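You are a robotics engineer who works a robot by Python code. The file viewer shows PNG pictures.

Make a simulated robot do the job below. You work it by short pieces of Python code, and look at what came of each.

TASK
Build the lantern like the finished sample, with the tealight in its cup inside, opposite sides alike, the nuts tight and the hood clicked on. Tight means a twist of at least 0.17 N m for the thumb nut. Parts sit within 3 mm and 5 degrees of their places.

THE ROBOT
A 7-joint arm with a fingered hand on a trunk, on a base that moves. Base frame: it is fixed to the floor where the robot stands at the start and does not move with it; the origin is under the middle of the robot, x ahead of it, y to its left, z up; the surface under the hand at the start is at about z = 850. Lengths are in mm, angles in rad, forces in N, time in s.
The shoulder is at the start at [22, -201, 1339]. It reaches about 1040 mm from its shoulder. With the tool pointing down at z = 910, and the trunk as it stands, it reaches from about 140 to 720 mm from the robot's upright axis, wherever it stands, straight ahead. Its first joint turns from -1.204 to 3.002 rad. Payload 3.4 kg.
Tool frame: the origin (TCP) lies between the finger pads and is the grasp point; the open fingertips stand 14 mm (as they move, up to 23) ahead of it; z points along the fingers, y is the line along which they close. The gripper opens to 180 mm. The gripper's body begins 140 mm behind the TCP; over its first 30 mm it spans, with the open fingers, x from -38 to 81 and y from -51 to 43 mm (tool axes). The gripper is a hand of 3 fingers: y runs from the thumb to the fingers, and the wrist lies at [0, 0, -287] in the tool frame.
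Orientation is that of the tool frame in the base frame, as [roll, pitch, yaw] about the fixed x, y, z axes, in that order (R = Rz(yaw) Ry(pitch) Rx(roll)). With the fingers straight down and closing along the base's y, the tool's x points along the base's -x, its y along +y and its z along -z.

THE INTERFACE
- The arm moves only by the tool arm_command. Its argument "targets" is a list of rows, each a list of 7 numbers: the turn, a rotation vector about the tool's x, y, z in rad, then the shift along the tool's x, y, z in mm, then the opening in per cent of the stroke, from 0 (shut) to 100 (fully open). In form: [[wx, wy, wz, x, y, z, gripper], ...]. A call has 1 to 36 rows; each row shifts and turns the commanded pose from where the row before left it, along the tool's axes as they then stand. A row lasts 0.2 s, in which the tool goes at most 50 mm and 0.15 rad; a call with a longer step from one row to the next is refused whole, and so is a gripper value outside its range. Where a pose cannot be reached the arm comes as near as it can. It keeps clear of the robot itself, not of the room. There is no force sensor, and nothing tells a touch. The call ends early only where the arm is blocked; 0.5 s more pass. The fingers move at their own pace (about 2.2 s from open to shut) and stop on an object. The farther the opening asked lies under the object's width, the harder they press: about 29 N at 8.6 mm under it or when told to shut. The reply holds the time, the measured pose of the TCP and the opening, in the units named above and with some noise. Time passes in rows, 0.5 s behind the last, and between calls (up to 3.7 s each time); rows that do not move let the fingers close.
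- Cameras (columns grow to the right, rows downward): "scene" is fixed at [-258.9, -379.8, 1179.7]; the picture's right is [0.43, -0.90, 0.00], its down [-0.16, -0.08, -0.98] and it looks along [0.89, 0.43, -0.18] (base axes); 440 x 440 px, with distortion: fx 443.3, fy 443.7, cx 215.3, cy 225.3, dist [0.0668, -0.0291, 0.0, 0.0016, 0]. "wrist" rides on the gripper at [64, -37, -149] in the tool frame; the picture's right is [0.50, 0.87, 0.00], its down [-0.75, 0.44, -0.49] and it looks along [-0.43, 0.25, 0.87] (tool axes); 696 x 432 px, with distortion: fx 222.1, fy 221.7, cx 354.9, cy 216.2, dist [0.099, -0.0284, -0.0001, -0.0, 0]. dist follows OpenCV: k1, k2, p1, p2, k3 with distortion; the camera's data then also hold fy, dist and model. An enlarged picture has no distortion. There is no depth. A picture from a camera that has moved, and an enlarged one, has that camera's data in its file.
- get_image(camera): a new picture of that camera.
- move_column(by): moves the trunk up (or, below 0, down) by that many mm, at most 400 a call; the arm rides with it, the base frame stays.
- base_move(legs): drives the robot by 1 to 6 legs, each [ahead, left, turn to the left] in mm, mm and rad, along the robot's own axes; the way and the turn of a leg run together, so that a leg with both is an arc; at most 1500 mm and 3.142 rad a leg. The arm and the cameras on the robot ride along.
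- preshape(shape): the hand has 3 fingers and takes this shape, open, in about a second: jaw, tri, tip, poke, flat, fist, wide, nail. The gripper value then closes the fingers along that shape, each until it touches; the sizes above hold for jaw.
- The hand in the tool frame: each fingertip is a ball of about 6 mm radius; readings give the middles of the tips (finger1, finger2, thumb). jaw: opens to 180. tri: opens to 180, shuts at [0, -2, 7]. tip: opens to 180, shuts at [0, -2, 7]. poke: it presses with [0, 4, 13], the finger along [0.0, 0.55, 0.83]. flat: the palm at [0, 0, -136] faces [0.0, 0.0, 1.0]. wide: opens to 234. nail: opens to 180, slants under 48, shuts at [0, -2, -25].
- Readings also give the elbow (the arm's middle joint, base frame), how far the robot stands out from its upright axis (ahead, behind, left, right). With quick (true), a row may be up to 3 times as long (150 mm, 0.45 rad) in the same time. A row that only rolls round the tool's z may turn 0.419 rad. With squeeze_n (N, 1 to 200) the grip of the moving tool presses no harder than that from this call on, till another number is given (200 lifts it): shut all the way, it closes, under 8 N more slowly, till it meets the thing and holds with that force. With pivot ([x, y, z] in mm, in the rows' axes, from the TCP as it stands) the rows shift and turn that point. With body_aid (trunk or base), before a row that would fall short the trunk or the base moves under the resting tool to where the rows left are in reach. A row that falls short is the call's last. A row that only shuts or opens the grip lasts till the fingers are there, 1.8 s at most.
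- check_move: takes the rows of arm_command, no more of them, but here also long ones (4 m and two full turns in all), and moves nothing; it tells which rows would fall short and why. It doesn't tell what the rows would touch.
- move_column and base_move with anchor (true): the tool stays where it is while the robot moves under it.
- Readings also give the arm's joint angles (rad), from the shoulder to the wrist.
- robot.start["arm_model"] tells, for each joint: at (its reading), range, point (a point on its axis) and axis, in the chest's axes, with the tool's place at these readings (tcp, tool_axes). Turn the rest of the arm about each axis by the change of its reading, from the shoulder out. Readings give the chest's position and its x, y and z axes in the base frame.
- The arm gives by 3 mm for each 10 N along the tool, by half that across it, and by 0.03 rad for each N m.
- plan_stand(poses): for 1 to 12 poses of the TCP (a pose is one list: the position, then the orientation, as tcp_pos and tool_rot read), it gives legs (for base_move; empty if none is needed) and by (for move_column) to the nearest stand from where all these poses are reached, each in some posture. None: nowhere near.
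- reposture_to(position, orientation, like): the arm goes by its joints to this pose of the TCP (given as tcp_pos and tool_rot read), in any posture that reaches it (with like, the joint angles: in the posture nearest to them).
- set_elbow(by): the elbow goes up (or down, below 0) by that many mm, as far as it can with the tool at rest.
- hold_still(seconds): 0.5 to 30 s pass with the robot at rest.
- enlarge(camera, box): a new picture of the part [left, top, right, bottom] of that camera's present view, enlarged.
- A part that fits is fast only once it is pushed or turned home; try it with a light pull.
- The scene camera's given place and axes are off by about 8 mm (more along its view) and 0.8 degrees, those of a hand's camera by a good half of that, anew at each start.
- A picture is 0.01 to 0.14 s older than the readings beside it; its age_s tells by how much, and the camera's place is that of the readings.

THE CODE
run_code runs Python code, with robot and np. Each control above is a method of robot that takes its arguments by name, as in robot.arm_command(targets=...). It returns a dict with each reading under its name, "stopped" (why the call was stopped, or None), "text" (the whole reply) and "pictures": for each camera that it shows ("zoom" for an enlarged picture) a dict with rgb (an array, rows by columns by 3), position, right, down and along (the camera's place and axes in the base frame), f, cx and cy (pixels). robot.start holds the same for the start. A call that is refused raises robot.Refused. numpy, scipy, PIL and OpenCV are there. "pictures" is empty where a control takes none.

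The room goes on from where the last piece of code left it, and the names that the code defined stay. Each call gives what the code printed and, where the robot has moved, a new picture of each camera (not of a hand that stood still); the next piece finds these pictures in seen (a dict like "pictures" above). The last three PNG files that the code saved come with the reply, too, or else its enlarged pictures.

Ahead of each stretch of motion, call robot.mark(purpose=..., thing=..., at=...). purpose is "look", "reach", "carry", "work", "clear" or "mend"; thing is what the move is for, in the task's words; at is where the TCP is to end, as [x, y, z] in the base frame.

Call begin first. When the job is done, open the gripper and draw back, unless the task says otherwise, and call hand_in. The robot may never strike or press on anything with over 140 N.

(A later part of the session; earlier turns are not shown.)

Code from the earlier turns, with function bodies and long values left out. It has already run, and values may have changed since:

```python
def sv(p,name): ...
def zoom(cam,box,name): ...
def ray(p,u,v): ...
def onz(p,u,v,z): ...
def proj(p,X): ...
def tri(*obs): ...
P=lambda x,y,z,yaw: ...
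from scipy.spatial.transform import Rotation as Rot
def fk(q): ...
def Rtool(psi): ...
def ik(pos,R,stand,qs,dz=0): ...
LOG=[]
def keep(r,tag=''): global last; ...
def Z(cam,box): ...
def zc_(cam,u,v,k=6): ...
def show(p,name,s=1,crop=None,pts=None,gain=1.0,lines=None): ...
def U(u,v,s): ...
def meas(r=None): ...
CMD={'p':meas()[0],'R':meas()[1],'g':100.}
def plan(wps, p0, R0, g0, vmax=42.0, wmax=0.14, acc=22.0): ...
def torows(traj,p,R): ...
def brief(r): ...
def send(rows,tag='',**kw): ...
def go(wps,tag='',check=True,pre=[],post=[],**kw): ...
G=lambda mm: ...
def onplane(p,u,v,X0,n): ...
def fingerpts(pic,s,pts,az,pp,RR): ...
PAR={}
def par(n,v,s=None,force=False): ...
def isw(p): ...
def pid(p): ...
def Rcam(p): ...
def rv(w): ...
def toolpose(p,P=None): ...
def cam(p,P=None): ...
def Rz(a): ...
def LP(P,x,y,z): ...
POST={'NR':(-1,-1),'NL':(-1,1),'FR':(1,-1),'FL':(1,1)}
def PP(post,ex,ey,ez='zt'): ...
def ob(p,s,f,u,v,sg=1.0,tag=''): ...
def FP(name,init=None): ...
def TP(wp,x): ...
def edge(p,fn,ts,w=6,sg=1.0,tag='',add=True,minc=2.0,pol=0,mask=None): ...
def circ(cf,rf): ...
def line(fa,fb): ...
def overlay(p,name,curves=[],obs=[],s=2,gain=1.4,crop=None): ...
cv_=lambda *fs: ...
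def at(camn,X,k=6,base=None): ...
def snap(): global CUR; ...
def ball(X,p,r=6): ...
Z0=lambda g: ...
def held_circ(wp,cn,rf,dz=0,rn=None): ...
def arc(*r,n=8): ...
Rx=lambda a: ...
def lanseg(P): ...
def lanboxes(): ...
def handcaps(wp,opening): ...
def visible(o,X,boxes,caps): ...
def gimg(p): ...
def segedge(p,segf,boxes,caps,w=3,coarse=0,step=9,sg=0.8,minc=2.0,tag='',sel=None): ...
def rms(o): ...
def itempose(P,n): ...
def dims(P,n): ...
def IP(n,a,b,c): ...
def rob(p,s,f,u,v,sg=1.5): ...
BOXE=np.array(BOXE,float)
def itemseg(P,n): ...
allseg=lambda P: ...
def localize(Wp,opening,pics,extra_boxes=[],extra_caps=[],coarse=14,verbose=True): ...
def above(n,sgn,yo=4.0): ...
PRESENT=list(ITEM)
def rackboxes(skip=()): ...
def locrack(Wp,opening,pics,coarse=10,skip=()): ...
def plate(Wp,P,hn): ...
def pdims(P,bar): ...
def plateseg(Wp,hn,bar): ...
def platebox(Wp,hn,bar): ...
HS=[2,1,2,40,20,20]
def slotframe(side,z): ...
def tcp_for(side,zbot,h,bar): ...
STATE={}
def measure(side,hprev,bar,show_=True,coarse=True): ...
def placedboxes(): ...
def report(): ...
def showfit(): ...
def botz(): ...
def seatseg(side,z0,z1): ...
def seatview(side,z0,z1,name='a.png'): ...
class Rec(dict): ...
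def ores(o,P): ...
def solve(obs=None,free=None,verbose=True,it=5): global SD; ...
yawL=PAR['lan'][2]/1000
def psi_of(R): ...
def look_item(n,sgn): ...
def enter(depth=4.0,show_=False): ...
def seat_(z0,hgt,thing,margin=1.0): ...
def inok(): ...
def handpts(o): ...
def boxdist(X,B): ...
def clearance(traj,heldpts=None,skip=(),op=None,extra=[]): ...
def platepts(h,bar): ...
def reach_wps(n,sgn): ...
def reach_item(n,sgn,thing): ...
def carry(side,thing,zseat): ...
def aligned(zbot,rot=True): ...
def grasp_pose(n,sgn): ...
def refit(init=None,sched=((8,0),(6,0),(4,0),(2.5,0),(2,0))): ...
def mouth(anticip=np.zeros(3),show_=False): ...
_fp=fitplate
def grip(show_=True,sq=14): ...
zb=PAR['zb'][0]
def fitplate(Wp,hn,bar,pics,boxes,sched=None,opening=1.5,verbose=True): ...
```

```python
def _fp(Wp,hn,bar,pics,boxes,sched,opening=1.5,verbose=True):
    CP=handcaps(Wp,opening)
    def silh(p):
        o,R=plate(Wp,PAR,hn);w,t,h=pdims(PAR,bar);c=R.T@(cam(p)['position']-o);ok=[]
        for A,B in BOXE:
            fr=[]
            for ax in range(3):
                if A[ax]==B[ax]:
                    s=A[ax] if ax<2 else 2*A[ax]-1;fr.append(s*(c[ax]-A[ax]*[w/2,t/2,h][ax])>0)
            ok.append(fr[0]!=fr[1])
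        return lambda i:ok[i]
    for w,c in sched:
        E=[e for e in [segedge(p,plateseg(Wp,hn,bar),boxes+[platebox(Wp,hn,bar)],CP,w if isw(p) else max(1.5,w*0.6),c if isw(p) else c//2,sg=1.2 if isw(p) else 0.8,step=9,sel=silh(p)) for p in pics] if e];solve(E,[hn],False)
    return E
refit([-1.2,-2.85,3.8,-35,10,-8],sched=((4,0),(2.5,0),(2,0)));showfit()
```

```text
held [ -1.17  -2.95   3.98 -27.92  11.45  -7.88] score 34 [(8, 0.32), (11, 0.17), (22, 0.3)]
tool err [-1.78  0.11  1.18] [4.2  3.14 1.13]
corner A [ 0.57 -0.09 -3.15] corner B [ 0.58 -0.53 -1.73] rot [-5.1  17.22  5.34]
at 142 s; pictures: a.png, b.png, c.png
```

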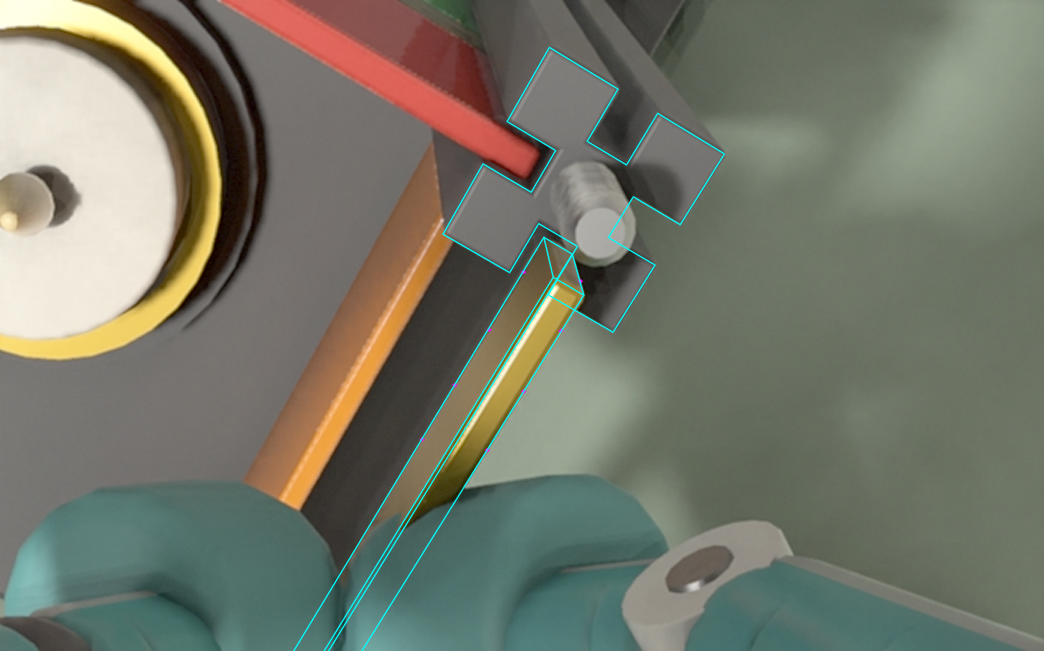

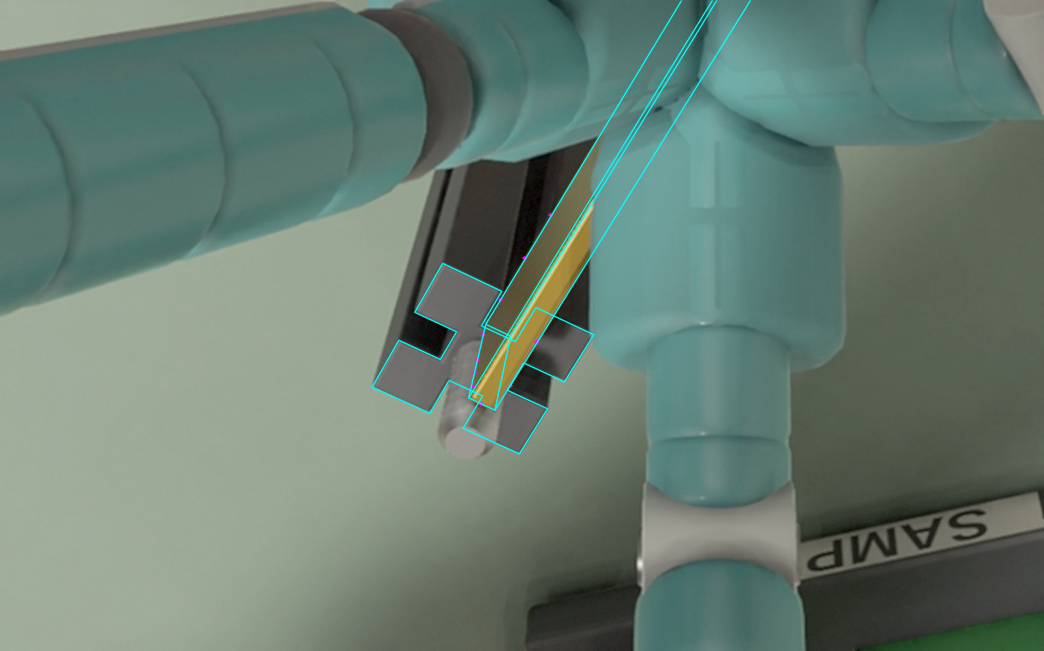

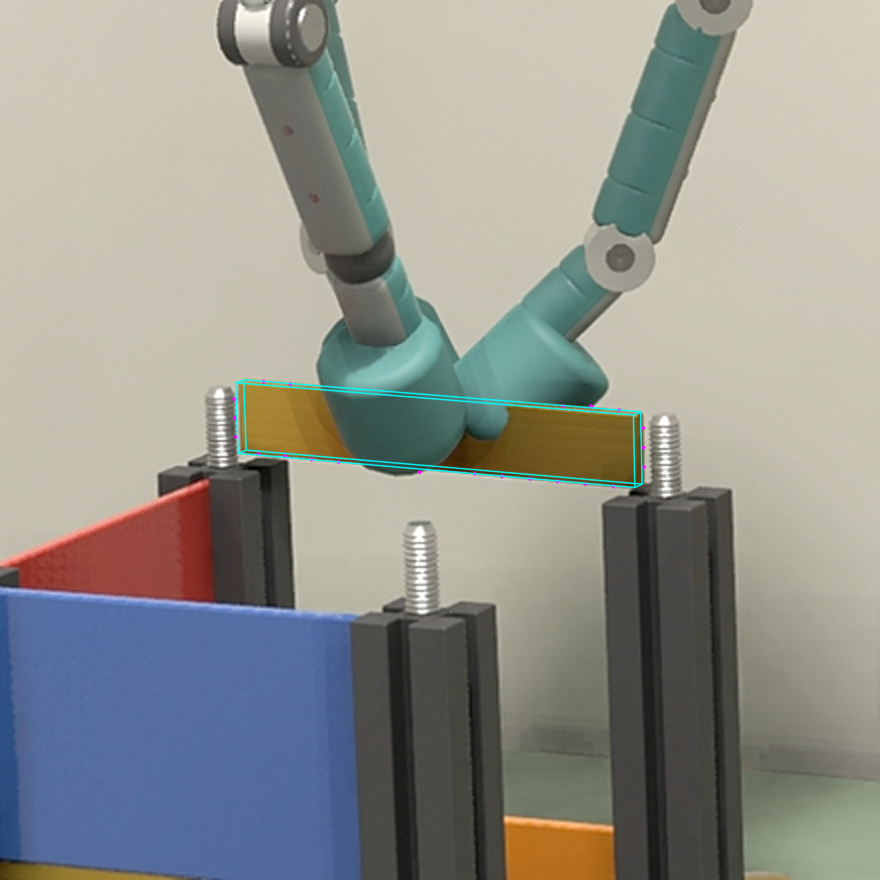

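```python
enter(5)
assert inok()
seat_(zb+48,14,'brass bar',1.2)
```

```text
t 143.4 tcp [560.1 180.9 988.2] err [-0.61  0.33  0.5 ] rot err mrad [3.52 2.71 1.65] open 1.9 stopped None q [1.288, 0.688, -1.396, 2.039, 1.386, -1.662, 1.428]
loc [ 0.35 -0.33  0.7  -0.89  0.63 -0.42] [(98, 0.35), (151, 0.68), (37, 0.29), (114, 0.58)]
held [ -1.36  -3.91   4.07 -57.11  13.94 -12.55] score 32 [(7, 0.15), (11, 0.5), (19, 0.33)]
tool err [-0.79  0.45  0.98] [4.45 3.37 1.33]
corner A [0.08 0.46 4.44] corner B [0.1  0.44 6.07] rot [-34.11  19.85   0.59]
shift in hand [ -0.2   -0.96   0.09 -29.19   2.5   -4.67]
t 144.7 tcp [560.2 180.4 932.3] err [-0.08 -0.04  1.3 ] rot err mrad [2.52 2.61 1.65] open 1.5 stopped None q [1.218, 0.681, -1.464, 2.002, 1.286, -1.578, 1.408]
t 146.1 tcp [559.9 180.4 932.3] err [-0.38 -0.04  1.3 ] rot err mrad [5.7  0.9  1.65] open 22.4 stopped None q [1.218, 0.681, -1.466, 2.004, 1.286, -1.576, 1.408]
at 146 s; pictures: scene, wrist, a.png, b.png
```

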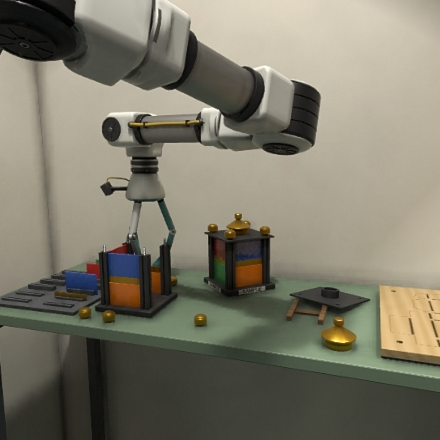

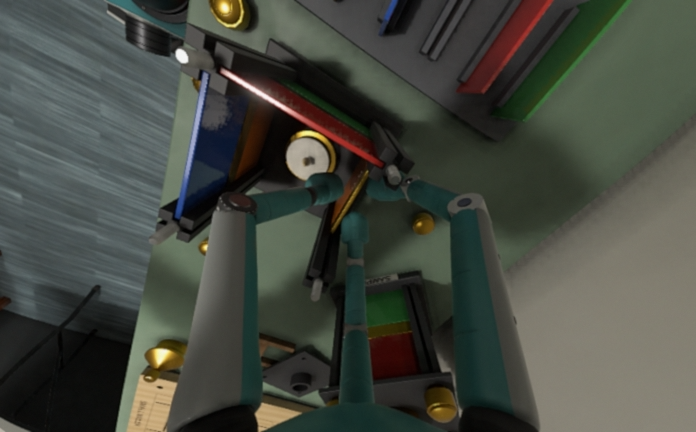

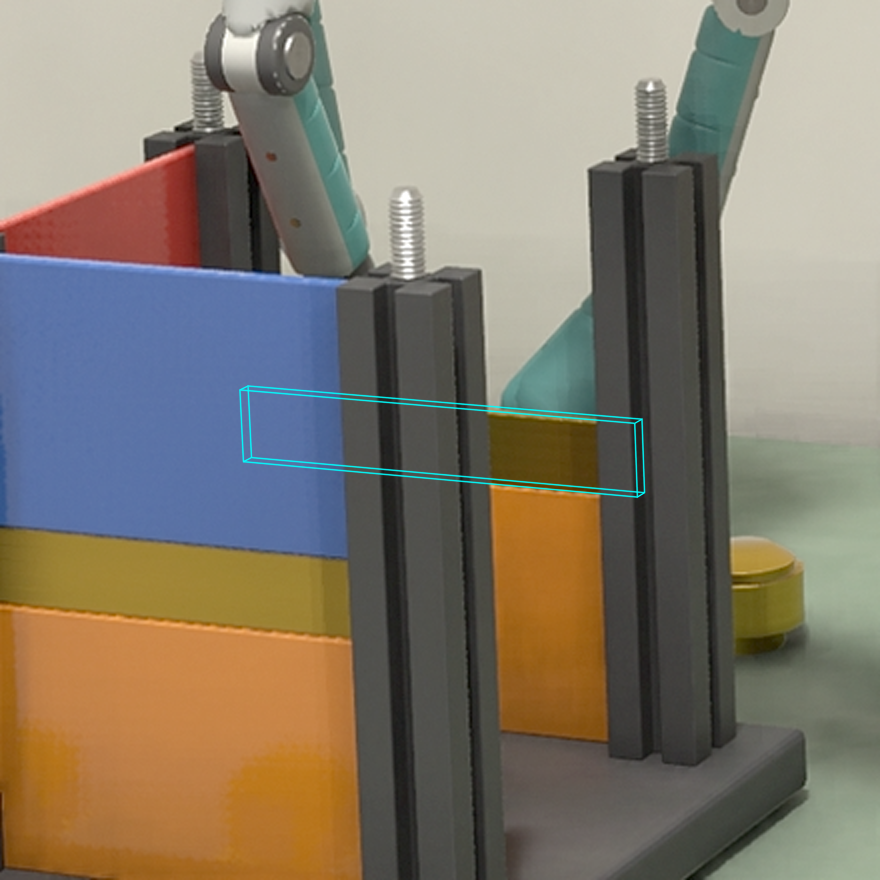

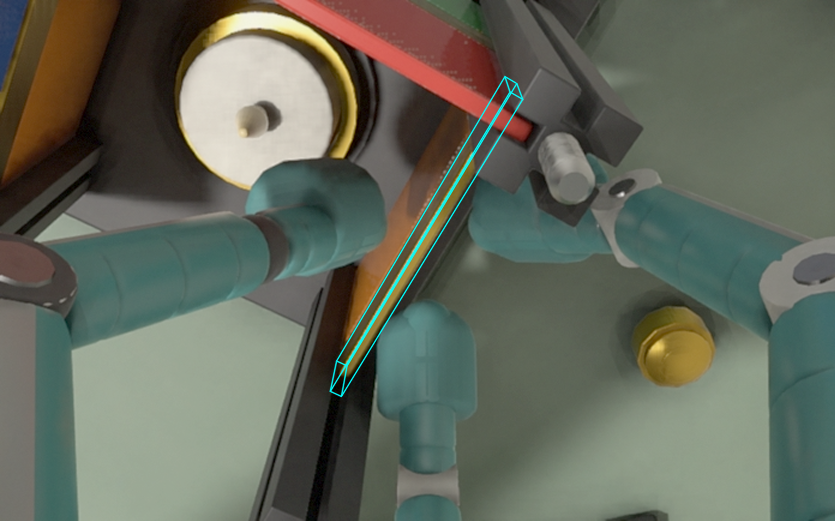

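```python
def locrack(Wp,opening,pics,coarse=10,skip=()):
    names=[n for n in PRESENT if n not in skip];sf=lambda P:np.concatenate([itemseg(P,n) for n in names])
    BX=rackboxes(skip)+lanboxes()+placedboxes();CP=handcaps(Wp,opening);c0=cam(Wp);pp=[]
    for k in POST:
        X=PP(k,'0','0','zb+50')(PAR);u,v=proj(c0,X)[0]
        if (X-c0['position'])@c0['along']>60 and 0<u<696 and 0<v<432: pp.append(at('wrist',X,3))
    for w,c in ((3,coarse),(3,0),(2,0)):
        E=[e for e in [segedge(p,sf,BX,CP,w,c,sg=1.5,step=14) for p in pics if names]+[segedge(p,lanseg,BX,CP,w,c//2,sg=2.5,step=14) for p in pp] if e]
        if E: solve(E,[pid(Wp)],False)
    print('loc',PAR[pid(Wp)],[rms(e) for e in E]);return E
def grip(show_=True,sq=14):
    n=STATE['item'];bar=STATE['bar']
    r=go([dict(p=CMD['p']+STATE['dgrasp'],v=5,g=G(18))],'grip '+n,post=[Z0(0)],squeeze_n=sq);print(r['fingertips'])
    Wp=snap();o,R=itempose(PAR,n);top=o+[0,0,dims(PAR,n)[2]]
    wa=at('wrist',top,3);pics=[wa,zc_('wrist',450,90,3),zc_('wrist',270,90,3),zc_('wrist',400,290,3)]
    locrack(Wp,1.5,pics,skip=(n,))
    pt,Rt=toolpose(Wp);hn='h_'+pid(Wp)
    par(hn,np.r_[Rt.T@(top-pt),0,0,0],HS,force=True);print('expected',PAR[hn][:3]);s=at('scene',top);wb=at('wrist',top,5)
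    E=fitplate(Wp,hn,bar,[wa,wb,s],rackboxes((n,))+lanboxes());STATE['h']=PAR[hn].copy()
    if show_:
        S=list(plateseg(Wp,hn,bar)(PAR));overlay(wb,'a.png',S,E,s=1.5);overlay(s,'b.png',S,E,s=1.5)
BIAS=np.array([1.3,1.0,-0.9])
reach_item('blueR',-1,'blue pane')
```

```text
clear [5, 10, 10, 19, 22, 23, 44, 52, 43, 38, 34, 28]
t 149.0 tcp [508.5 323.6 904.1] err [-0.42 -1.98  1.01] rot err mrad [0.93 0.7  4.72] open 24.0 stopped None q [1.206, 0.344, -1.553, 1.873, 1.204, -1.574, 1.611]
loc [ 0.13  0.19 -1.19 -0.57  0.27  1.11] [(96, 0.54), (11, 0.43), (37, 0.56), (51, 0.43), (57, 0.51), (55, 0.39), (84, 0.43), (73, 0.52)]
tool err [ 0.04 -1.45  0.47] [1.24 1.67 5.71] to go (tool) [ 0.61 -2.08  1.57]
at 149 s; pictures: scene, wrist, a.png, b.png
```

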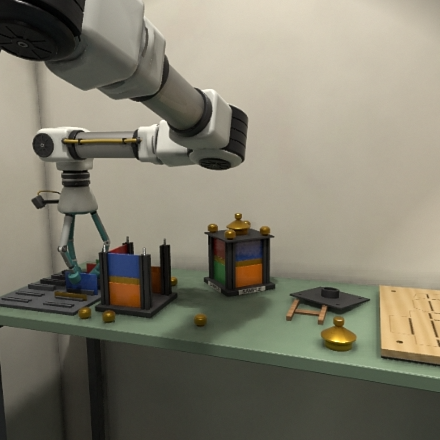

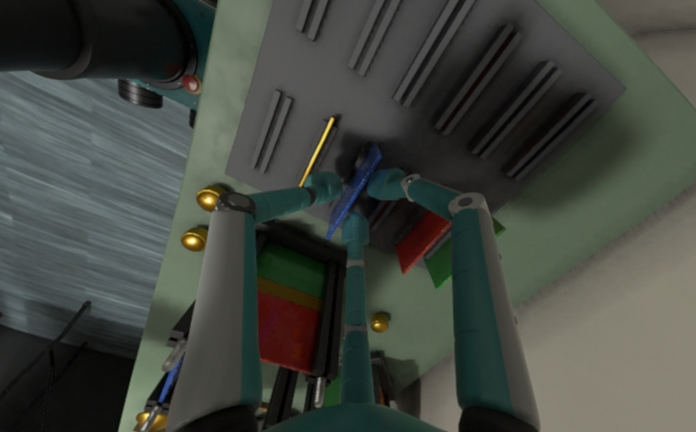

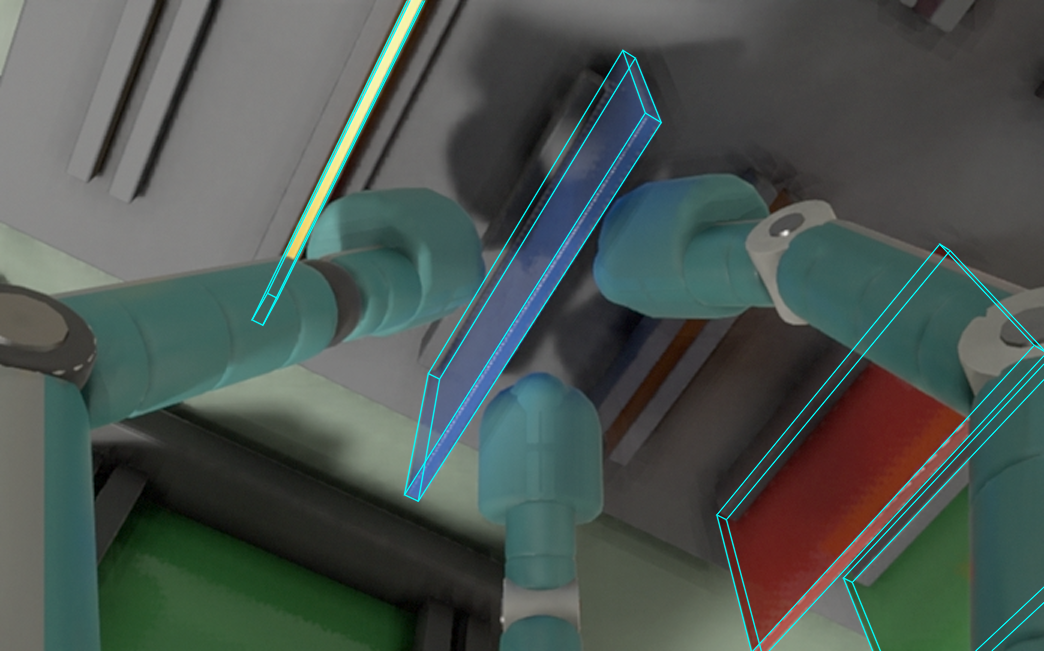

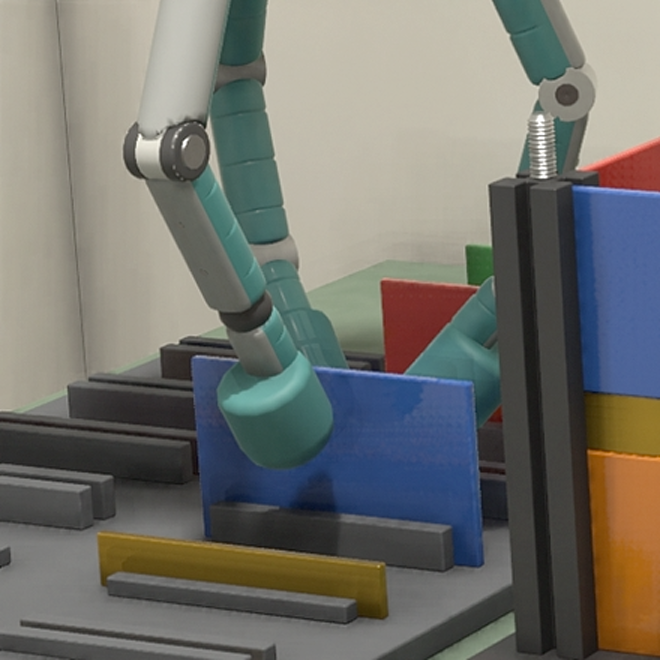

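```python
grip(False)
assert last['opening']<5 and abs(STATE['h'][2]+5)<3
carry('far','blue pane',zb+62)
```

```text
t 150.6 tcp [507.  325.9 901.6] err [ 0.21 -0.05  0.07] rot err mrad [0.93 0.7  4.72] open 3.5 stopped None q [1.203, 0.342, -1.557, 1.874, 1.199, -1.573, 1.616]
[[7.3, 3.8, 6.6], [-4.5, 3.3, 7.9], [0.1, -10.2, 7.1]]
loc [ 0.08 -0.63  0.36 -0.26  1.13  0.66] [(53, 0.45), (23, 0.47), (37, 0.73), (54, 0.49), (56, 0.22), (78, 0.37), (68, 0.25)]
expected [-0.58 -2.93 -5.72]
held [  0.25  -4.32  -5.52 -35.3    1.57   6.  ] score 68 [(25, 0.36), (23, 0.43), (31, 0.32)]
clear [36, 36, 37, 50, 56, 42, 31, 29, 28, 21, 11, 3]
t 153.6 tcp [ 561.3  180.7 1036.2] err [-0.08  0.19  0.95] rot err mrad [0.93 0.7  6.46] open 0.1 stopped None q [1.351, 0.686, -1.349, 2.068, 1.452, -1.724, 1.438]
loc [-0.59 -0.15  0.9  -1.31  0.63 -1.02] [(112, 0.43), (131, 0.56), (45, 0.36), (93, 0.33)]
held [ -0.46  -4.6   -5.86 -29.51   0.98   1.79] score 10 [(7, 0.12), (3, 0.41)]
tool err [-0.49  1.03  0.73] [1.09 2.92 6.61]
corner A [  1.14   1.51 -18.01] corner B [  1.14   1.91 -17.81] rot [-26.72   2.47  -4.8 ]
at 154 s; pictures: scene, wrist, a.png, b.png, c.png
```

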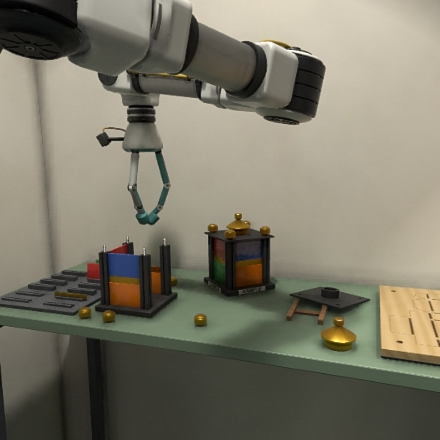

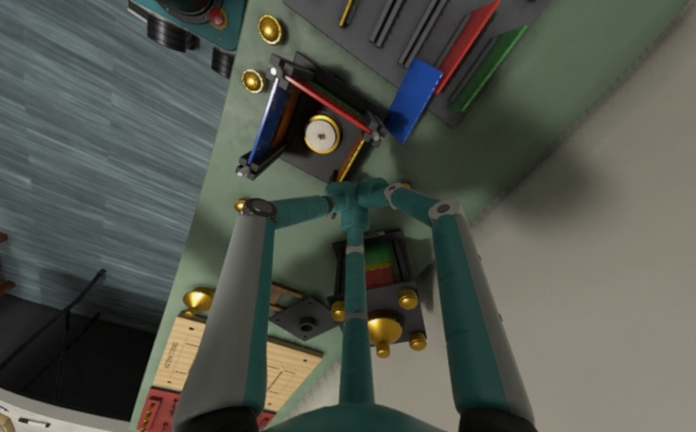

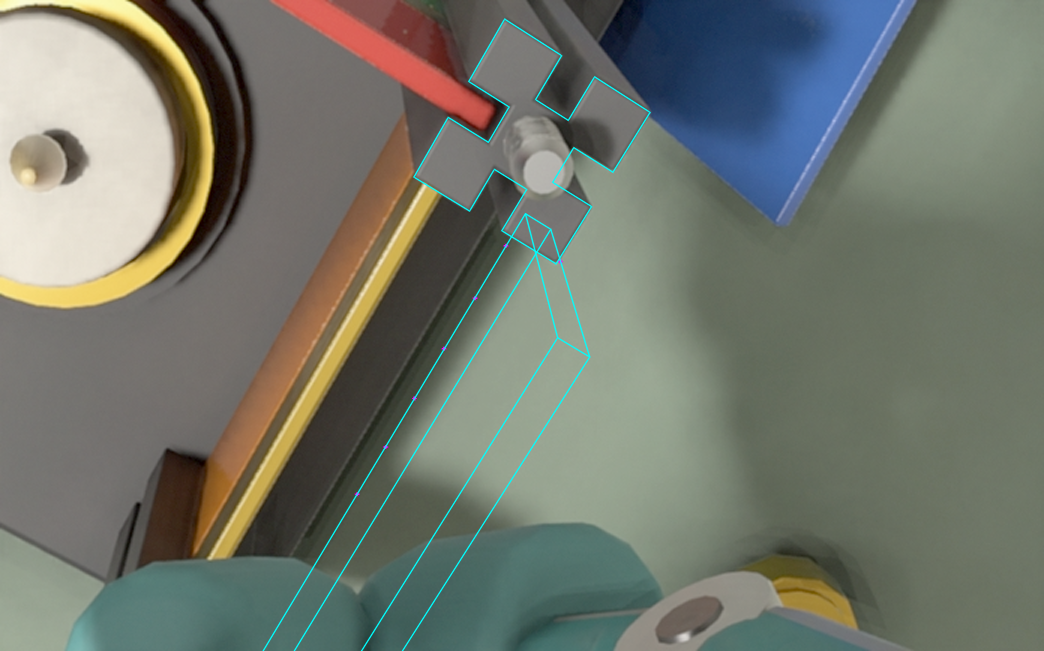

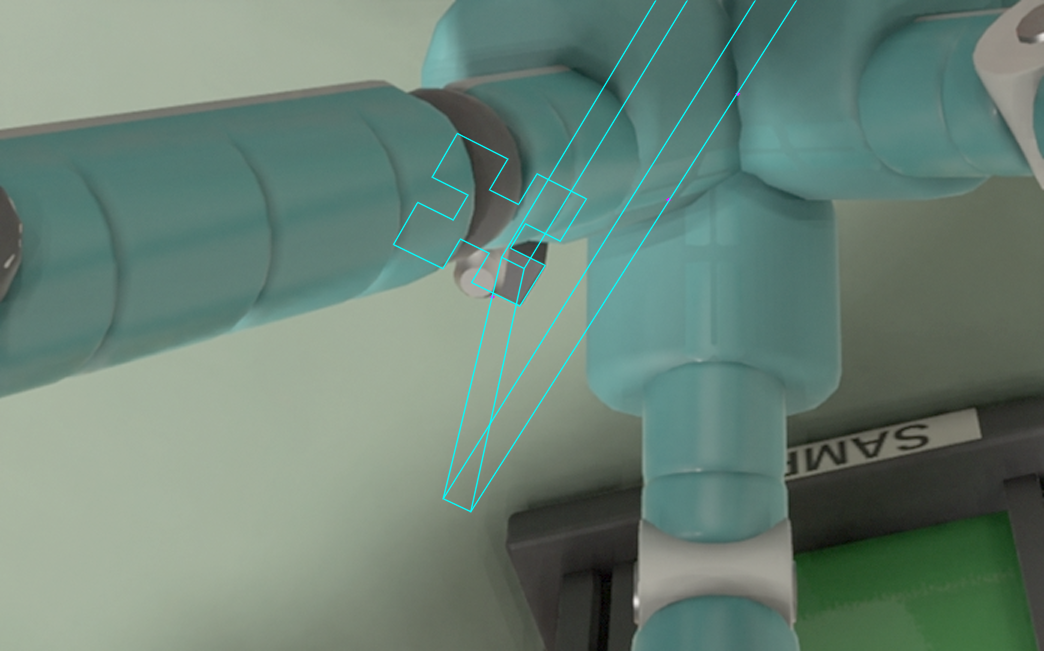

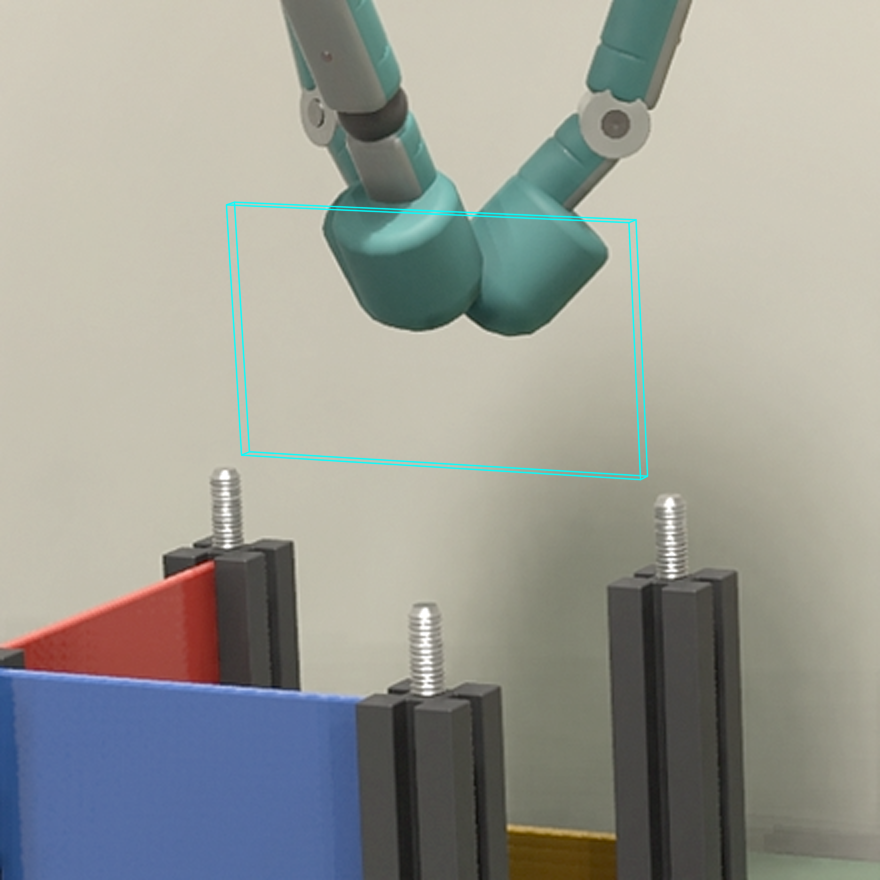

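```python
WF=snap()
wf1=zc_('wrist',415,100,4);wf2=zc_('wrist',420,85,6);wf3=zc_('wrist',405,115,6);sf1=zc_('scene',120,285,4)
show(wf1,'a.png',1.5,gain=1.4);show(wf2,'b.png',1.5,gain=1.4);show(sf1,'c.png',2,gain=1.4)
print(last['fingertips'],pid(WF)==pid(STATE['W']))
for t,r_ in LOG:
    if t.startswith('grip'): f=np.array(r_['fingertips']);print(t,r_['opening'],f[:2,1].mean()-f[2,1],f[2,1])
```

```text
[[4.2, 3.1, 6.9], [-3.4, 1.8, 7.3], [-0.4, -1.3, 5.7]] True
grip greenL 1.5 11.95 -8.2
grip barL1 1.7 11.3 -7.2
grip redL 0.2 10.45 -6.7
grip orangeL 2.1 11.7 -8.1
grip barL2 3.8 10.9 -7.9
grip blueL 1.3 11.4 -7.0
grip orangeR 0.0 10.45 -6.2
grip barR2 2.1 11.6 -7.4
grip blueR 3.5 13.75 -10.2
at 154 s; pictures: a.png, b.png, c.png
```

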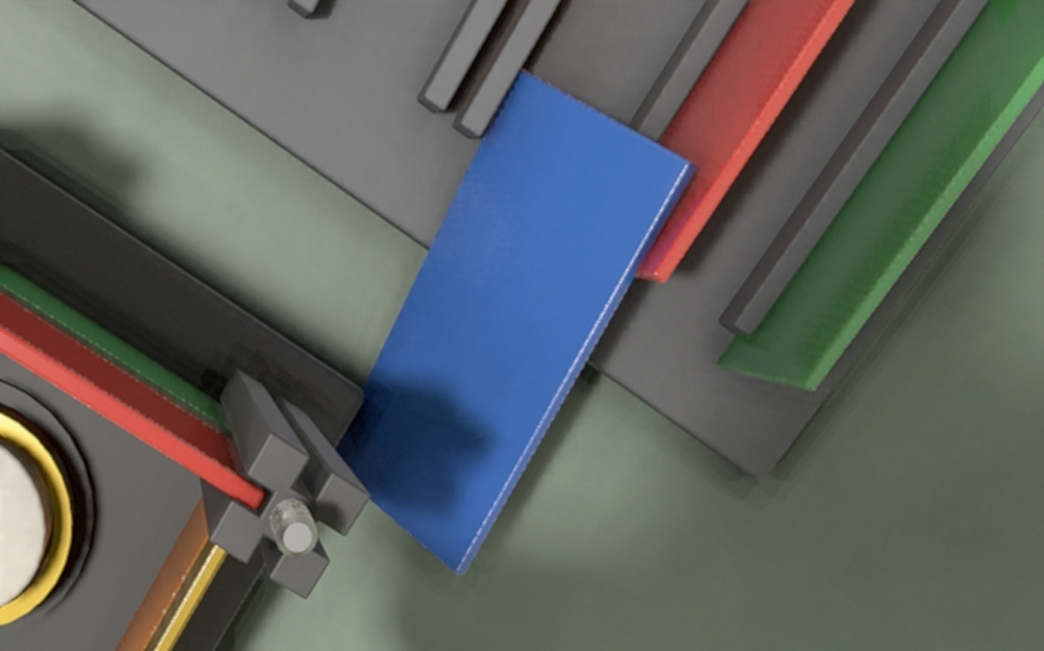

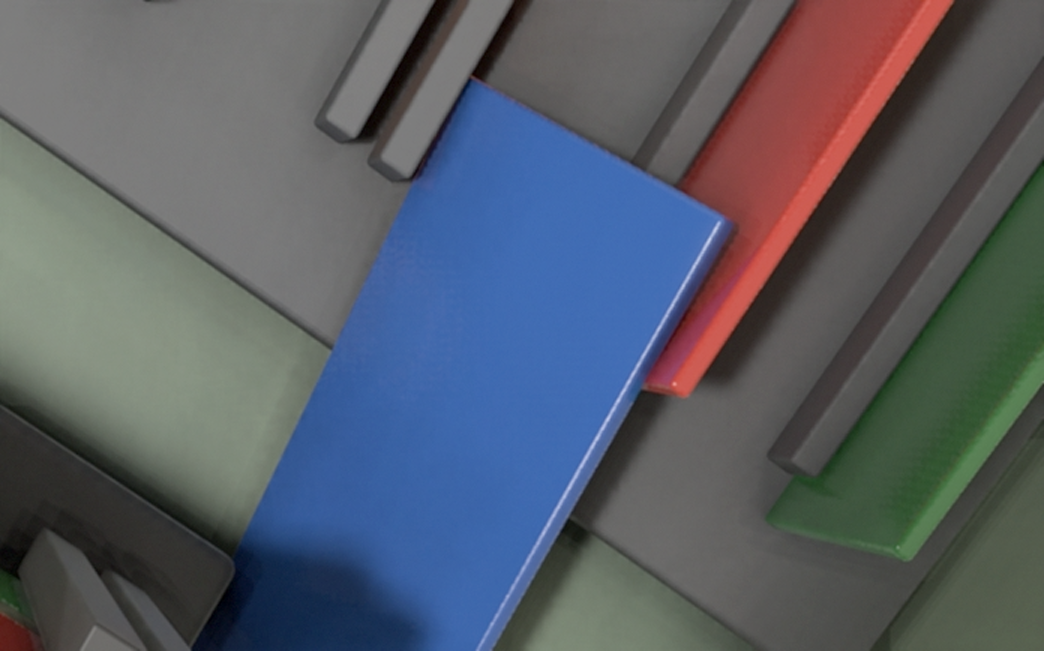

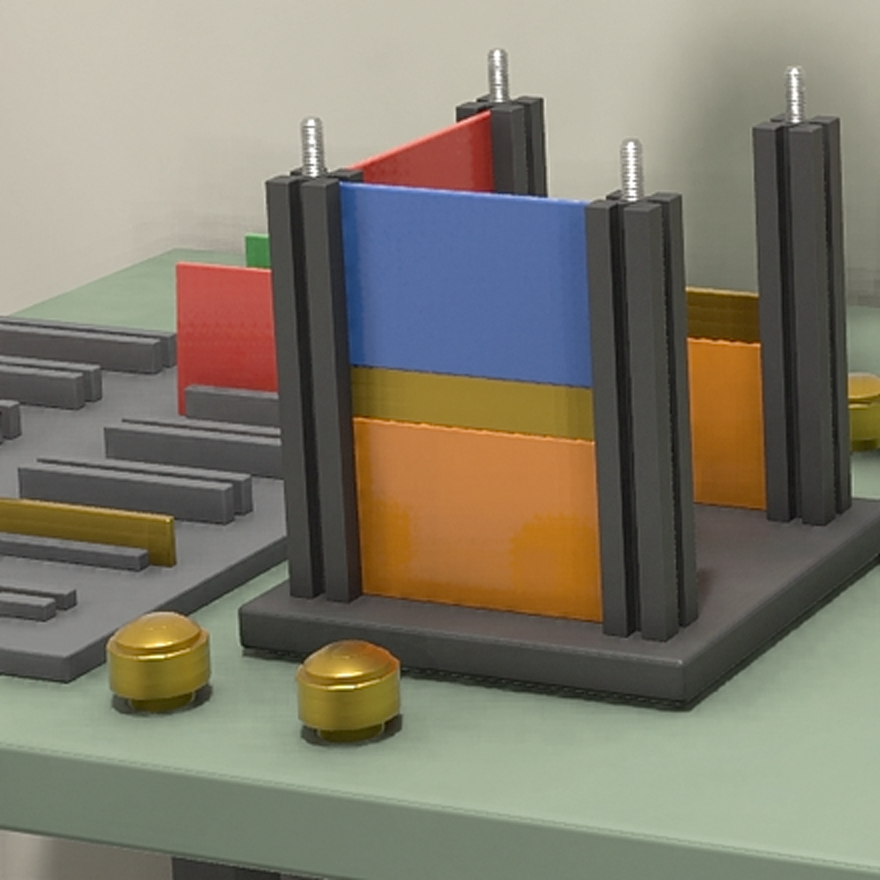

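```python
def freeplate(P,n='fall'):
    x=P[n];return x[:3],Rtool(0.107-np.pi/2)@rv(x[3:]/1000)
def FPp(a,b,c,n='fall'):
    def f(P):
        o,R=freeplate(P,n);w,t,h=pdims(P,False);return o+R@[a*w/2,b*t/2,c*h]
    return f
fseg=lambda P:(lambda oR:oR[0]+(BOXE*np.array(pdims(P,False))*[.5,.5,1])@oR[1].T)(freeplate(P))
par('fall',[588,270,897,700,0,0],[50,50,50,500,500,500],force=True)
FO=[(wf1,FPp(1,-1,1),np.array(U(524,70,1.5)),1.5,''),(wf1,FPp(1,-1,0),np.array(U(689,161,1.5)),1.5,''),(wf1,FPp(-1,-1,0),np.array(U(456,572,1.5)),1.5,''),(wf1,FPp(1,1,0),np.array(U(697,170,1.5)),1.5,'')]
for _ in range(3): solve(FO,['fall'],False,it=10)
o,R=freeplate(PAR);w_,t_,h_=pdims(PAR,False)
def silf(p):
    o,R=freeplate(PAR);c=R.T@(cam(p)['position']-o);ok=[]
    for A,B in BOXE:
        fr=[(A[ax] if ax<2 else 2*A[ax]-1)*(c[ax]-A[ax]*[w_/2,t_/2,h_][ax])>0 for ax in range(3) if A[ax]==B[ax]];ok.append(fr[0]!=fr[1])
    return lambda i:ok[i]
def fitfall(pics,Wp,op,sched=(5,3,2,2)):
    for w in sched:
        E=[e for e in [segedge(p,fseg,lanboxes()+placedboxes()+rackboxes(),handcaps(Wp,op),w,0,sg=1.0,sel=silf(p)) for p in pics] if e];solve(E,['fall'],False,it=8)
    print(PAR['fall'],SD['fall'],[rms(e) for e in E])
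    Rl=Rz(yawL)
    for k in [(1,1,1),(-1,1,1),(1,1,0),(-1,1,0),(1,-1,1),(-1,-1,1)]:
        X=FPp(*k)(PAR);print(k,X,'lantern frame',Rl.T@(X-np.r_[PAR['lan'][:2],0]))
    return E
E=fitfall([wf1,wf2,wf3],WF,0)
for n in ('orangeR','redR'): print(n,Rz(yawL).T@(itempose(PAR,n)[0]-np.r_[PAR['lan'][:2],0]))
print('rack edge',Rz(yawL).T@(onz(cam(wf1),*U(770,473,1.5),PAR['zr'][0])-np.r_[PAR['lan'][:2],0]),'base corner',Rz(yawL).T@(onz(cam(wf1),*U(366,395,1.5),zb-1)-np.r_[PAR['lan'][:2],0]))
print('rail end',Rz(yawL).T@(onz(cam(wf1),*U(480,137,1.5),PAR['zr'][0]+10)-np.r_[PAR['lan'][:2],0]))
overlay(wf1,'a.png',list(fseg(PAR))+list(itemseg(PAR,'redR'))+list(itemseg(PAR,'greenR')),E,s=1.5)
```

```text
[ 593.47  270.    896.63  680.26  119.73 -184.77] [0.17 0.17 0.54 4.72 7.38 6.49] [(45, 0.24), (31, 0.27), (32, 0.28)]
(1, 1, 1) [554.71 308.95 866.12] lantern frame [ 58.53 128.83 866.12]
(-1, 1, 1) [573.97 230.13 852.13] lantern frame [ 69.24  48.4  852.13]
(1, 1, 0) [584.9  309.82 902.74] lantern frame [ 88.64 126.46 902.74]
(-1, 1, 0) [604.16 231.01 888.74] lantern frame [ 99.35  46.04 888.74]
(1, -1, 1) [552.58 308.11 867.9 ] lantern frame [ 56.32 128.22 867.9 ]
(-1, -1, 1) [571.84 229.3  853.9 ] lantern frame [ 67.03  47.8  853.9 ]
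orangeR [ 49.84 149.72 859.99]
redR [ 89.78 149.73 859.99]
rack edge [154.42  97.24 859.99] base corner [ 64.72  64.47 864.33]
rail end [ 56.89 114.9  869.99]
at 154 s; pictures: a.png
```

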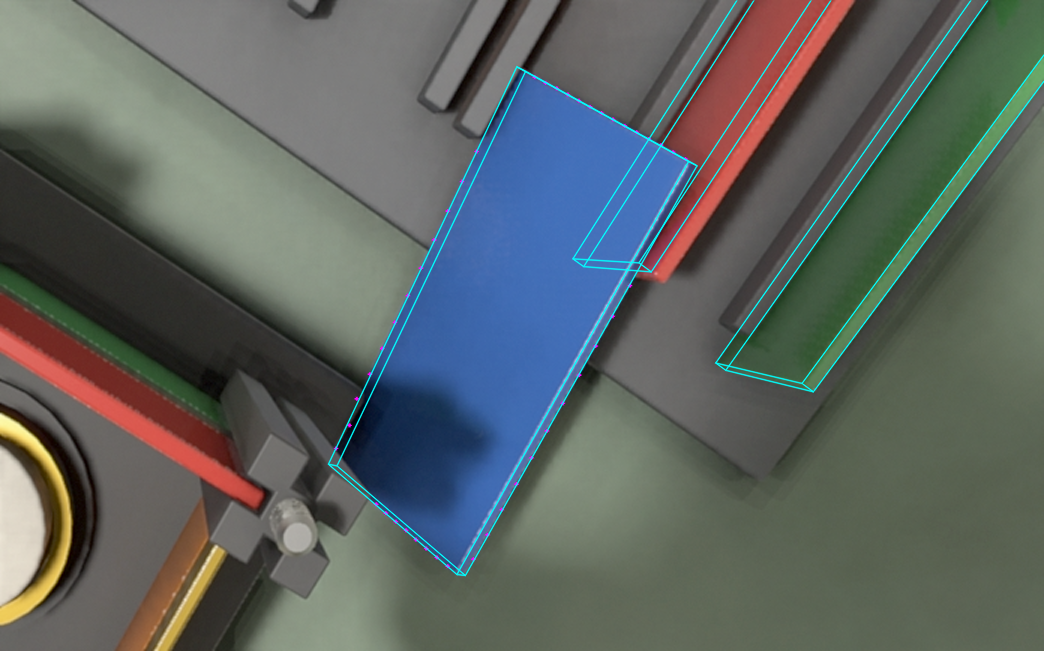

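```python
o,R=freeplate(PAR);Hn=o+R@[0,0,h_];u=R[:,0];v0=np.array([0,0,1.])-u*u[2];v0/=np.linalg.norm(v0);n0=np.cross(-v0,u)
th0=np.arctan2(-R[:,2]@n0,-R[:,2]@v0);print('hinge',Hn,'u',u,'n0',n0,'lean',np.degrees(th0))
par('o_redR',[0,0,0,0]);PAR['o_redR'][:]=[0.3,-0.8,0,45]
def hframe(th): 
    v=np.cos(th)*v0+np.sin(th)*n0;n=np.cos(th)*n0-np.sin(th)*v0;return np.c_[u,n,-v]
def rescue(xo,thh,beta,L0=33.5):
    F=hframe(thh);Rh=F@rv([0,beta,0]);d=th0-thh
    ys=h_*np.sin(d)+1.5*np.cos(d)+6+3-9
    P_=lambda y,L:Hn+F@[xo,y,-L]-Rh@[0,0,7]
    return Rh,P_(ys,L0+45),P_(ys,L0),P_(2.8,L0),F
Bs={'post':lanboxes()+placedboxes(),'red':[b for b in rackboxes() if b[2][0]<2][:1],'green':[b for b in rackboxes() if b[2][0]<2][1:2],'rails':[b for b in rackboxes() if b[2][0]>2]}
print(PRESENT)
def cl_(p,Rh,op):
    S=handpts(op);X=S[:,:3]@Rh.T+p;return np.array([min((boxdist(X,b)-S[:,3]).min() for b in B) for B in Bs.values()])
for thh in (10,18):
  for beta in (0,5,10):
    for xo in (0,-6,-12,-18):
        Rh,a,b,c,F=rescue(xo,np.radians(thh),np.radians(beta))
        m=np.min([cl_(a+(b-a)*t,Rh,24) for t in np.linspace(0,1,6)]+[cl_(b+(c-b)*t,Rh,24) for t in np.linspace(0,1,8)]+[cl_(c,Rh,2)],0)
        print(thh,beta,xo,m,'wrist',(b-287*Rh[:,2]).round())
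```

```text
hinge [563.28 269.12 860.01] u [-0.23  0.96  0.17] n0 [0.97 0.24 0.  ] lean 38.47875199081354
['redR', 'greenR', 'barR1']
10 0 0 [ 1.34 -5.95  9.74 15.96] wrist [ 654.  236. 1174.]
10 0 -6 [-4.56 -4.75  8.47 18.38] wrist [ 656.  230. 1173.]
10 0 -12 [-10.08  -0.44   7.2   21.91] wrist [ 657.  224. 1172.]
10 0 -18 [-11.38   4.1    5.94  26.18] wrist [ 658.  218. 1171.]
10 5 0 [-5.28 -6.41 11.22 17.25] wrist [ 660.  211. 1168.]
10 5 -6 [-10.82  -2.67   9.94  19.57] wrist [ 661.  206. 1167.]
10 5 -12 [-11.43   2.54   8.66  22.97] wrist [ 663.  200. 1166.]
10 5 -18 [-11.27   7.47   7.8   27.11] wrist [ 664.  194. 1165.]
10 10 0 [-11.14  -5.04  12.14  18.58] wrist [ 665.  187. 1161.]
10 10 -6 [-11.44  -0.01  10.94  20.82] wrist [ 667.  182. 1160.]
10 10 -12 [-11.42   5.14  10.26  24.11] wrist [ 668.  176. 1159.]
10 10 -18 [-12.1   10.36  10.34  28.15] wrist [ 670.  170. 1158.]
18 0 0 [ 2.54 -7.    4.73 12.46] wrist [ 691.  247. 1161.]
18 0 -6 [-3.26 -5.27  3.56 15.36] wrist [ 692.  241. 1160.]
18 0 -12 [-8.85 -1.05  2.42 19.35] wrist [ 693.  235. 1159.]
18 0 -18 [-11.42   3.41   1.31  23.43] wrist [ 695.  229. 1158.]
18 5 0 [-3.88 -6.29  5.12 13.68] wrist [ 696.  222. 1156.]
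18 5 -6 [-8.93 -3.43  3.86 16.43] wrist [ 698.  217. 1155.]
18 5 -12 [-11.45   1.22   2.61  20.25] wrist [ 699.  211. 1154.]
18 5 -18 [-10.38   6.43   1.63  24.77] wrist [ 700.  205. 1153.]
18 10 0 [-8.93 -5.54  5.95 14.94] wrist [ 701.  198. 1149.]
18 10 -6 [-10.92  -1.4    4.67  17.57] wrist [ 702.  192. 1148.]
18 10 -12 [-10.5    4.     3.39  21.26] wrist [ 704.  187. 1147.]
18 10 -18 [-11.4    9.24   3.52  25.66] wrist [ 705.  181. 1146.]
at 154 s; pictures: none, as the robot has not moved
```

```python
def rescue(xo,thh,beta,L0=33.5,yaw=0,op=20):
    F=hframe(thh);Rh=F@rv([0,beta,0])@rv([0,0,yaw]);d=th0-thh;r=op/2+6
    ys=h_*np.sin(d)+1.5*np.cos(d)+6+3-r/2
    P_=lambda y,L:Hn+F@[xo,y,-L]-Rh@[0,0,7]
    return Rh,P_(ys,L0+45),P_(ys,L0),P_(2.8,L0),F
res=[]
for thh in (14,18,22,25):
  for beta in (-20,-15,-10,-5,0):
    for xo in (-8,-12,-16,-20,-24):
        Rh,a,b,c,F=rescue(xo,np.radians(thh),np.radians(beta))
        m=np.min([cl_(a+(b-a)*t,Rh,20) for t in np.linspace(0,1,4)]+[cl_(b+(c-b)*t,Rh,20-10*t) for t in np.linspace(0,1,6)]+[cl_(c,Rh,2)],0)
        res.append((m.min(),thh,beta,xo,m,(b-287*Rh[:,2]).round()))
for r_ in sorted(res,key=lambda x:-x[0])[:14]: print(*r_)
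print('table rear edge / wall',[onz(cam(WF),u_,v_,851) for u_,v_ in ((500,205),(600,110),(690,25))])
wf4=zc_('wrist',520,200,2);show(wf4,'a.png',1.4,gain=1.3)
```

```text
0.019050022947190826 22 -10 -16 [ 0.77  0.3   0.02 18.54] [ 699.  286. 1155.]
-0.302663371484849 25 0 -8 [ 0.83  0.98 -0.3  16.  ] [ 723.  249. 1146.]
-0.327410557511131 25 -5 -12 [ 2.08  2.01 -0.33 16.96] [ 718.  270. 1148.]
-0.3973121893200666 22 -15 -20 [ 2.89 -0.4  -0.16 18.56] [ 692.  307. 1154.]
-0.5462584691880243 25 -10 -12 [ 6.81  0.1  -0.55 15.38] [ 710.  294. 1150.]
-0.7924006174804088 22 -20 -24 [ 4.02 -0.75 -0.79 16.69] [ 684.  327. 1150.]
-0.8617436564241183 25 -5 -8 [ 4.97 -0.86  0.32 14.82] [ 717.  274. 1149.]
-1.0070168147459064 22 -15 -24 [-0.99  1.24 -1.01 19.7 ] [ 693.  303. 1153.]
-1.0190770337264299 25 -15 -16 [ 8.5   0.44 -1.02 15.36] [ 703.  315. 1148.]
-1.0996143006690922 25 -5 -16 [ 0.13  4.42 -1.1  19.49] [ 719.  266. 1148.]
-1.1199257236681879 25 0 -12 [-0.09  4.06 -1.12 18.59] [ 724.  245. 1145.]
-1.248760426594293 22 -15 -16 [ 6.73 -1.25  0.53 16.48] [ 691.  311. 1154.]
-1.2987733552792138 25 -10 -16 [ 3.5   2.42 -1.3  17.41] [ 711.  291. 1149.]
-1.361337131895466 22 -5 -12 [-1.36  0.47  0.47 17.92] [ 705.  266. 1155.]
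table rear edge / wall [array([813.64, 248.2 , 851.  ]), array([795.37, 408.56, 851.  ]), array([790.77, 519.13, 851.  ])]
at 154 s; pictures: a.png
```

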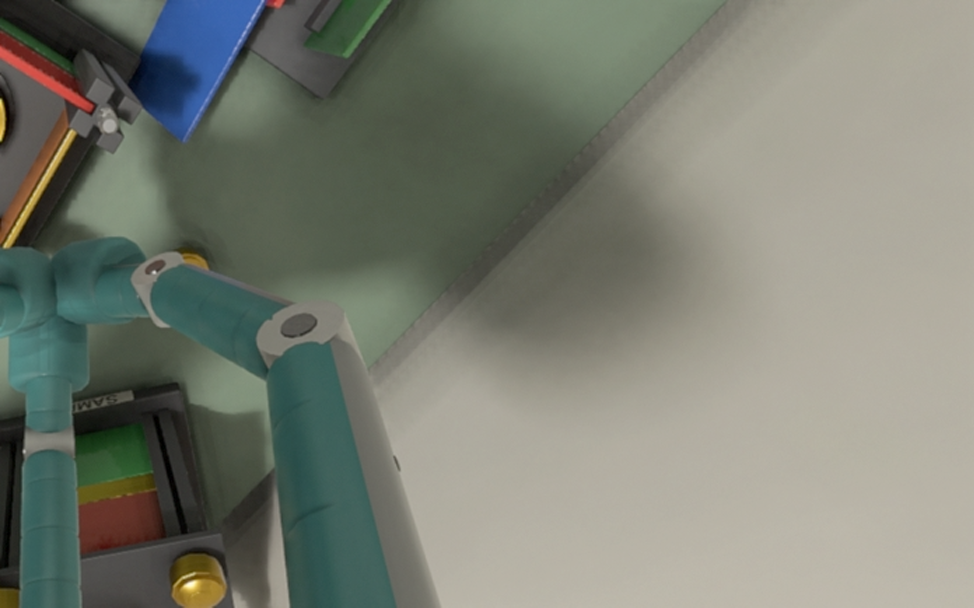

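```python
def rescueB(xo,thh,beta,L0=34.5,op=22):
    F=hframe(thh);Rh=F@rv([0,beta,0])@rv([0,0,np.pi]);d=th0-thh;r=op/2+6
    ys=h_*np.sin(d)+1.5*np.cos(d)+6+4-r
    P_=lambda y,L:Hn+F@[xo,y,-L]-Rh@[0,0,7]
    return Rh,P_(ys,L0+45),P_(ys,L0),P_(-2.5,L0),F,ys
for thh in (20,24,28,32):
  for beta in (-5,0):
    for xo in (0,-4):
        Rh,a,b,c,F,ys=rescueB(xo,np.radians(thh),np.radians(beta))
        m=np.min([cl_(a+(b-a)*t,Rh,22) for t in np.linspace(0,1,4)]+[cl_(b+(c-b)*t,Rh,22-8*t) for t in np.linspace(0,1,6)]+[cl_(c,Rh,2)],0)
        print(thh,beta,xo,m,(b-287*Rh[:,2]).round(),round(ys,1))
def chk(poses):
    rows=[];p,R=CMD['p'],CMD['R']
    for p1,R1 in poses:
        rows.append([float(x) for x in np.r_[Rot.from_matrix(R.T@R1).as_rotvec(),R.T@(p1-p),10]]);p,R=p1,R1
    return robot.check_move(targets=rows)['text']
for thh in (20,24,28,32):
    Rh,a,b,c,F,ys=rescueB(0,np.radians(thh),0)
    print(thh,chk([(np.array([580,230,1040]),Rtool(0.1)),(np.array([600,260,1020]),Rtool(1.7)),(a,Rh),(b,Rh),(c,Rh)]))
```

```text
20 -5 0 [ 6.41  9.39  8.75 21.92] [ 687.  272. 1164.] 9.5
20 -5 -4 [ 6.93 11.2  12.56 23.76] [ 688.  268. 1164.] 9.5
20 0 0 [ 5.66  9.52 11.68 21.92] [ 693.  247. 1161.] 9.5
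20 0 -4 [ 6.19 11.41 15.52 24.58] [ 694.  244. 1160.] 9.5
24 -5 0 [11.36  8.95  7.91 21.25] [ 704.  278. 1157.] 6.3
24 -5 -4 [11.88 10.81 11.73 24.32] [ 705.  274. 1156.] 6.3
24 0 0 [10.41  9.04 10.94 21.25] [ 711.  253. 1153.] 6.3
24 0 -4 [10.93 10.95 14.84 24.58] [ 712.  249. 1153.] 6.3
28 -5 0 [16.19  8.56  7.13 20.82] [ 721.  283. 1148.] 3.1
28 -5 -4 [15.91 10.46 11.06 24.22] [ 722.  279. 1147.] 3.1
28 0 0 [15.13  8.58 10.36 20.82] [ 727.  259. 1144.] 3.1
28 0 -4 [15.07 10.55 14.27 24.22] [ 728.  255. 1144.] 3.1
32 -5 0 [19.71  8.17  6.59 20.59] [ 737.  289. 1138.] -0.2
32 -5 -4 [19.06 10.02 10.51 24.04] [ 738.  285. 1137.] -0.2
32 0 0 [18.65  8.16  9.84 20.59] [ 743.  264. 1135.] -0.2
32 0 -4 [18.2  10.18 13.75 24.04] [ 744.  261. 1134.] -0.2
20 every row is in reach
fingertips at the last pose, as now bent (base frame): [[571.0, 261.0, 893.0], [570.0, 269.0, 893.0], [575.0, 266.0, 893.0]]
24 every row is in reach
fingertips at the last pose, as now bent (base frame): [[574.0, 262.0, 893.0], [572.0, 270.0, 893.0], [577.0, 267.0, 892.0]]
28 every row is in reach
fingertips at the last pose, as now bent (base frame): [[576.0, 263.0, 892.0], [574.0, 271.0, 892.0], [580.0, 268.0, 891.0]]
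32 every row is in reach
fingertips at the last pose, as now bent (base frame): [[578.0, 263.0, 891.0], [576.0, 271.0, 891.0], [582.0, 268.0, 890.0]]
at 154 s; pictures: scene, wrist
```

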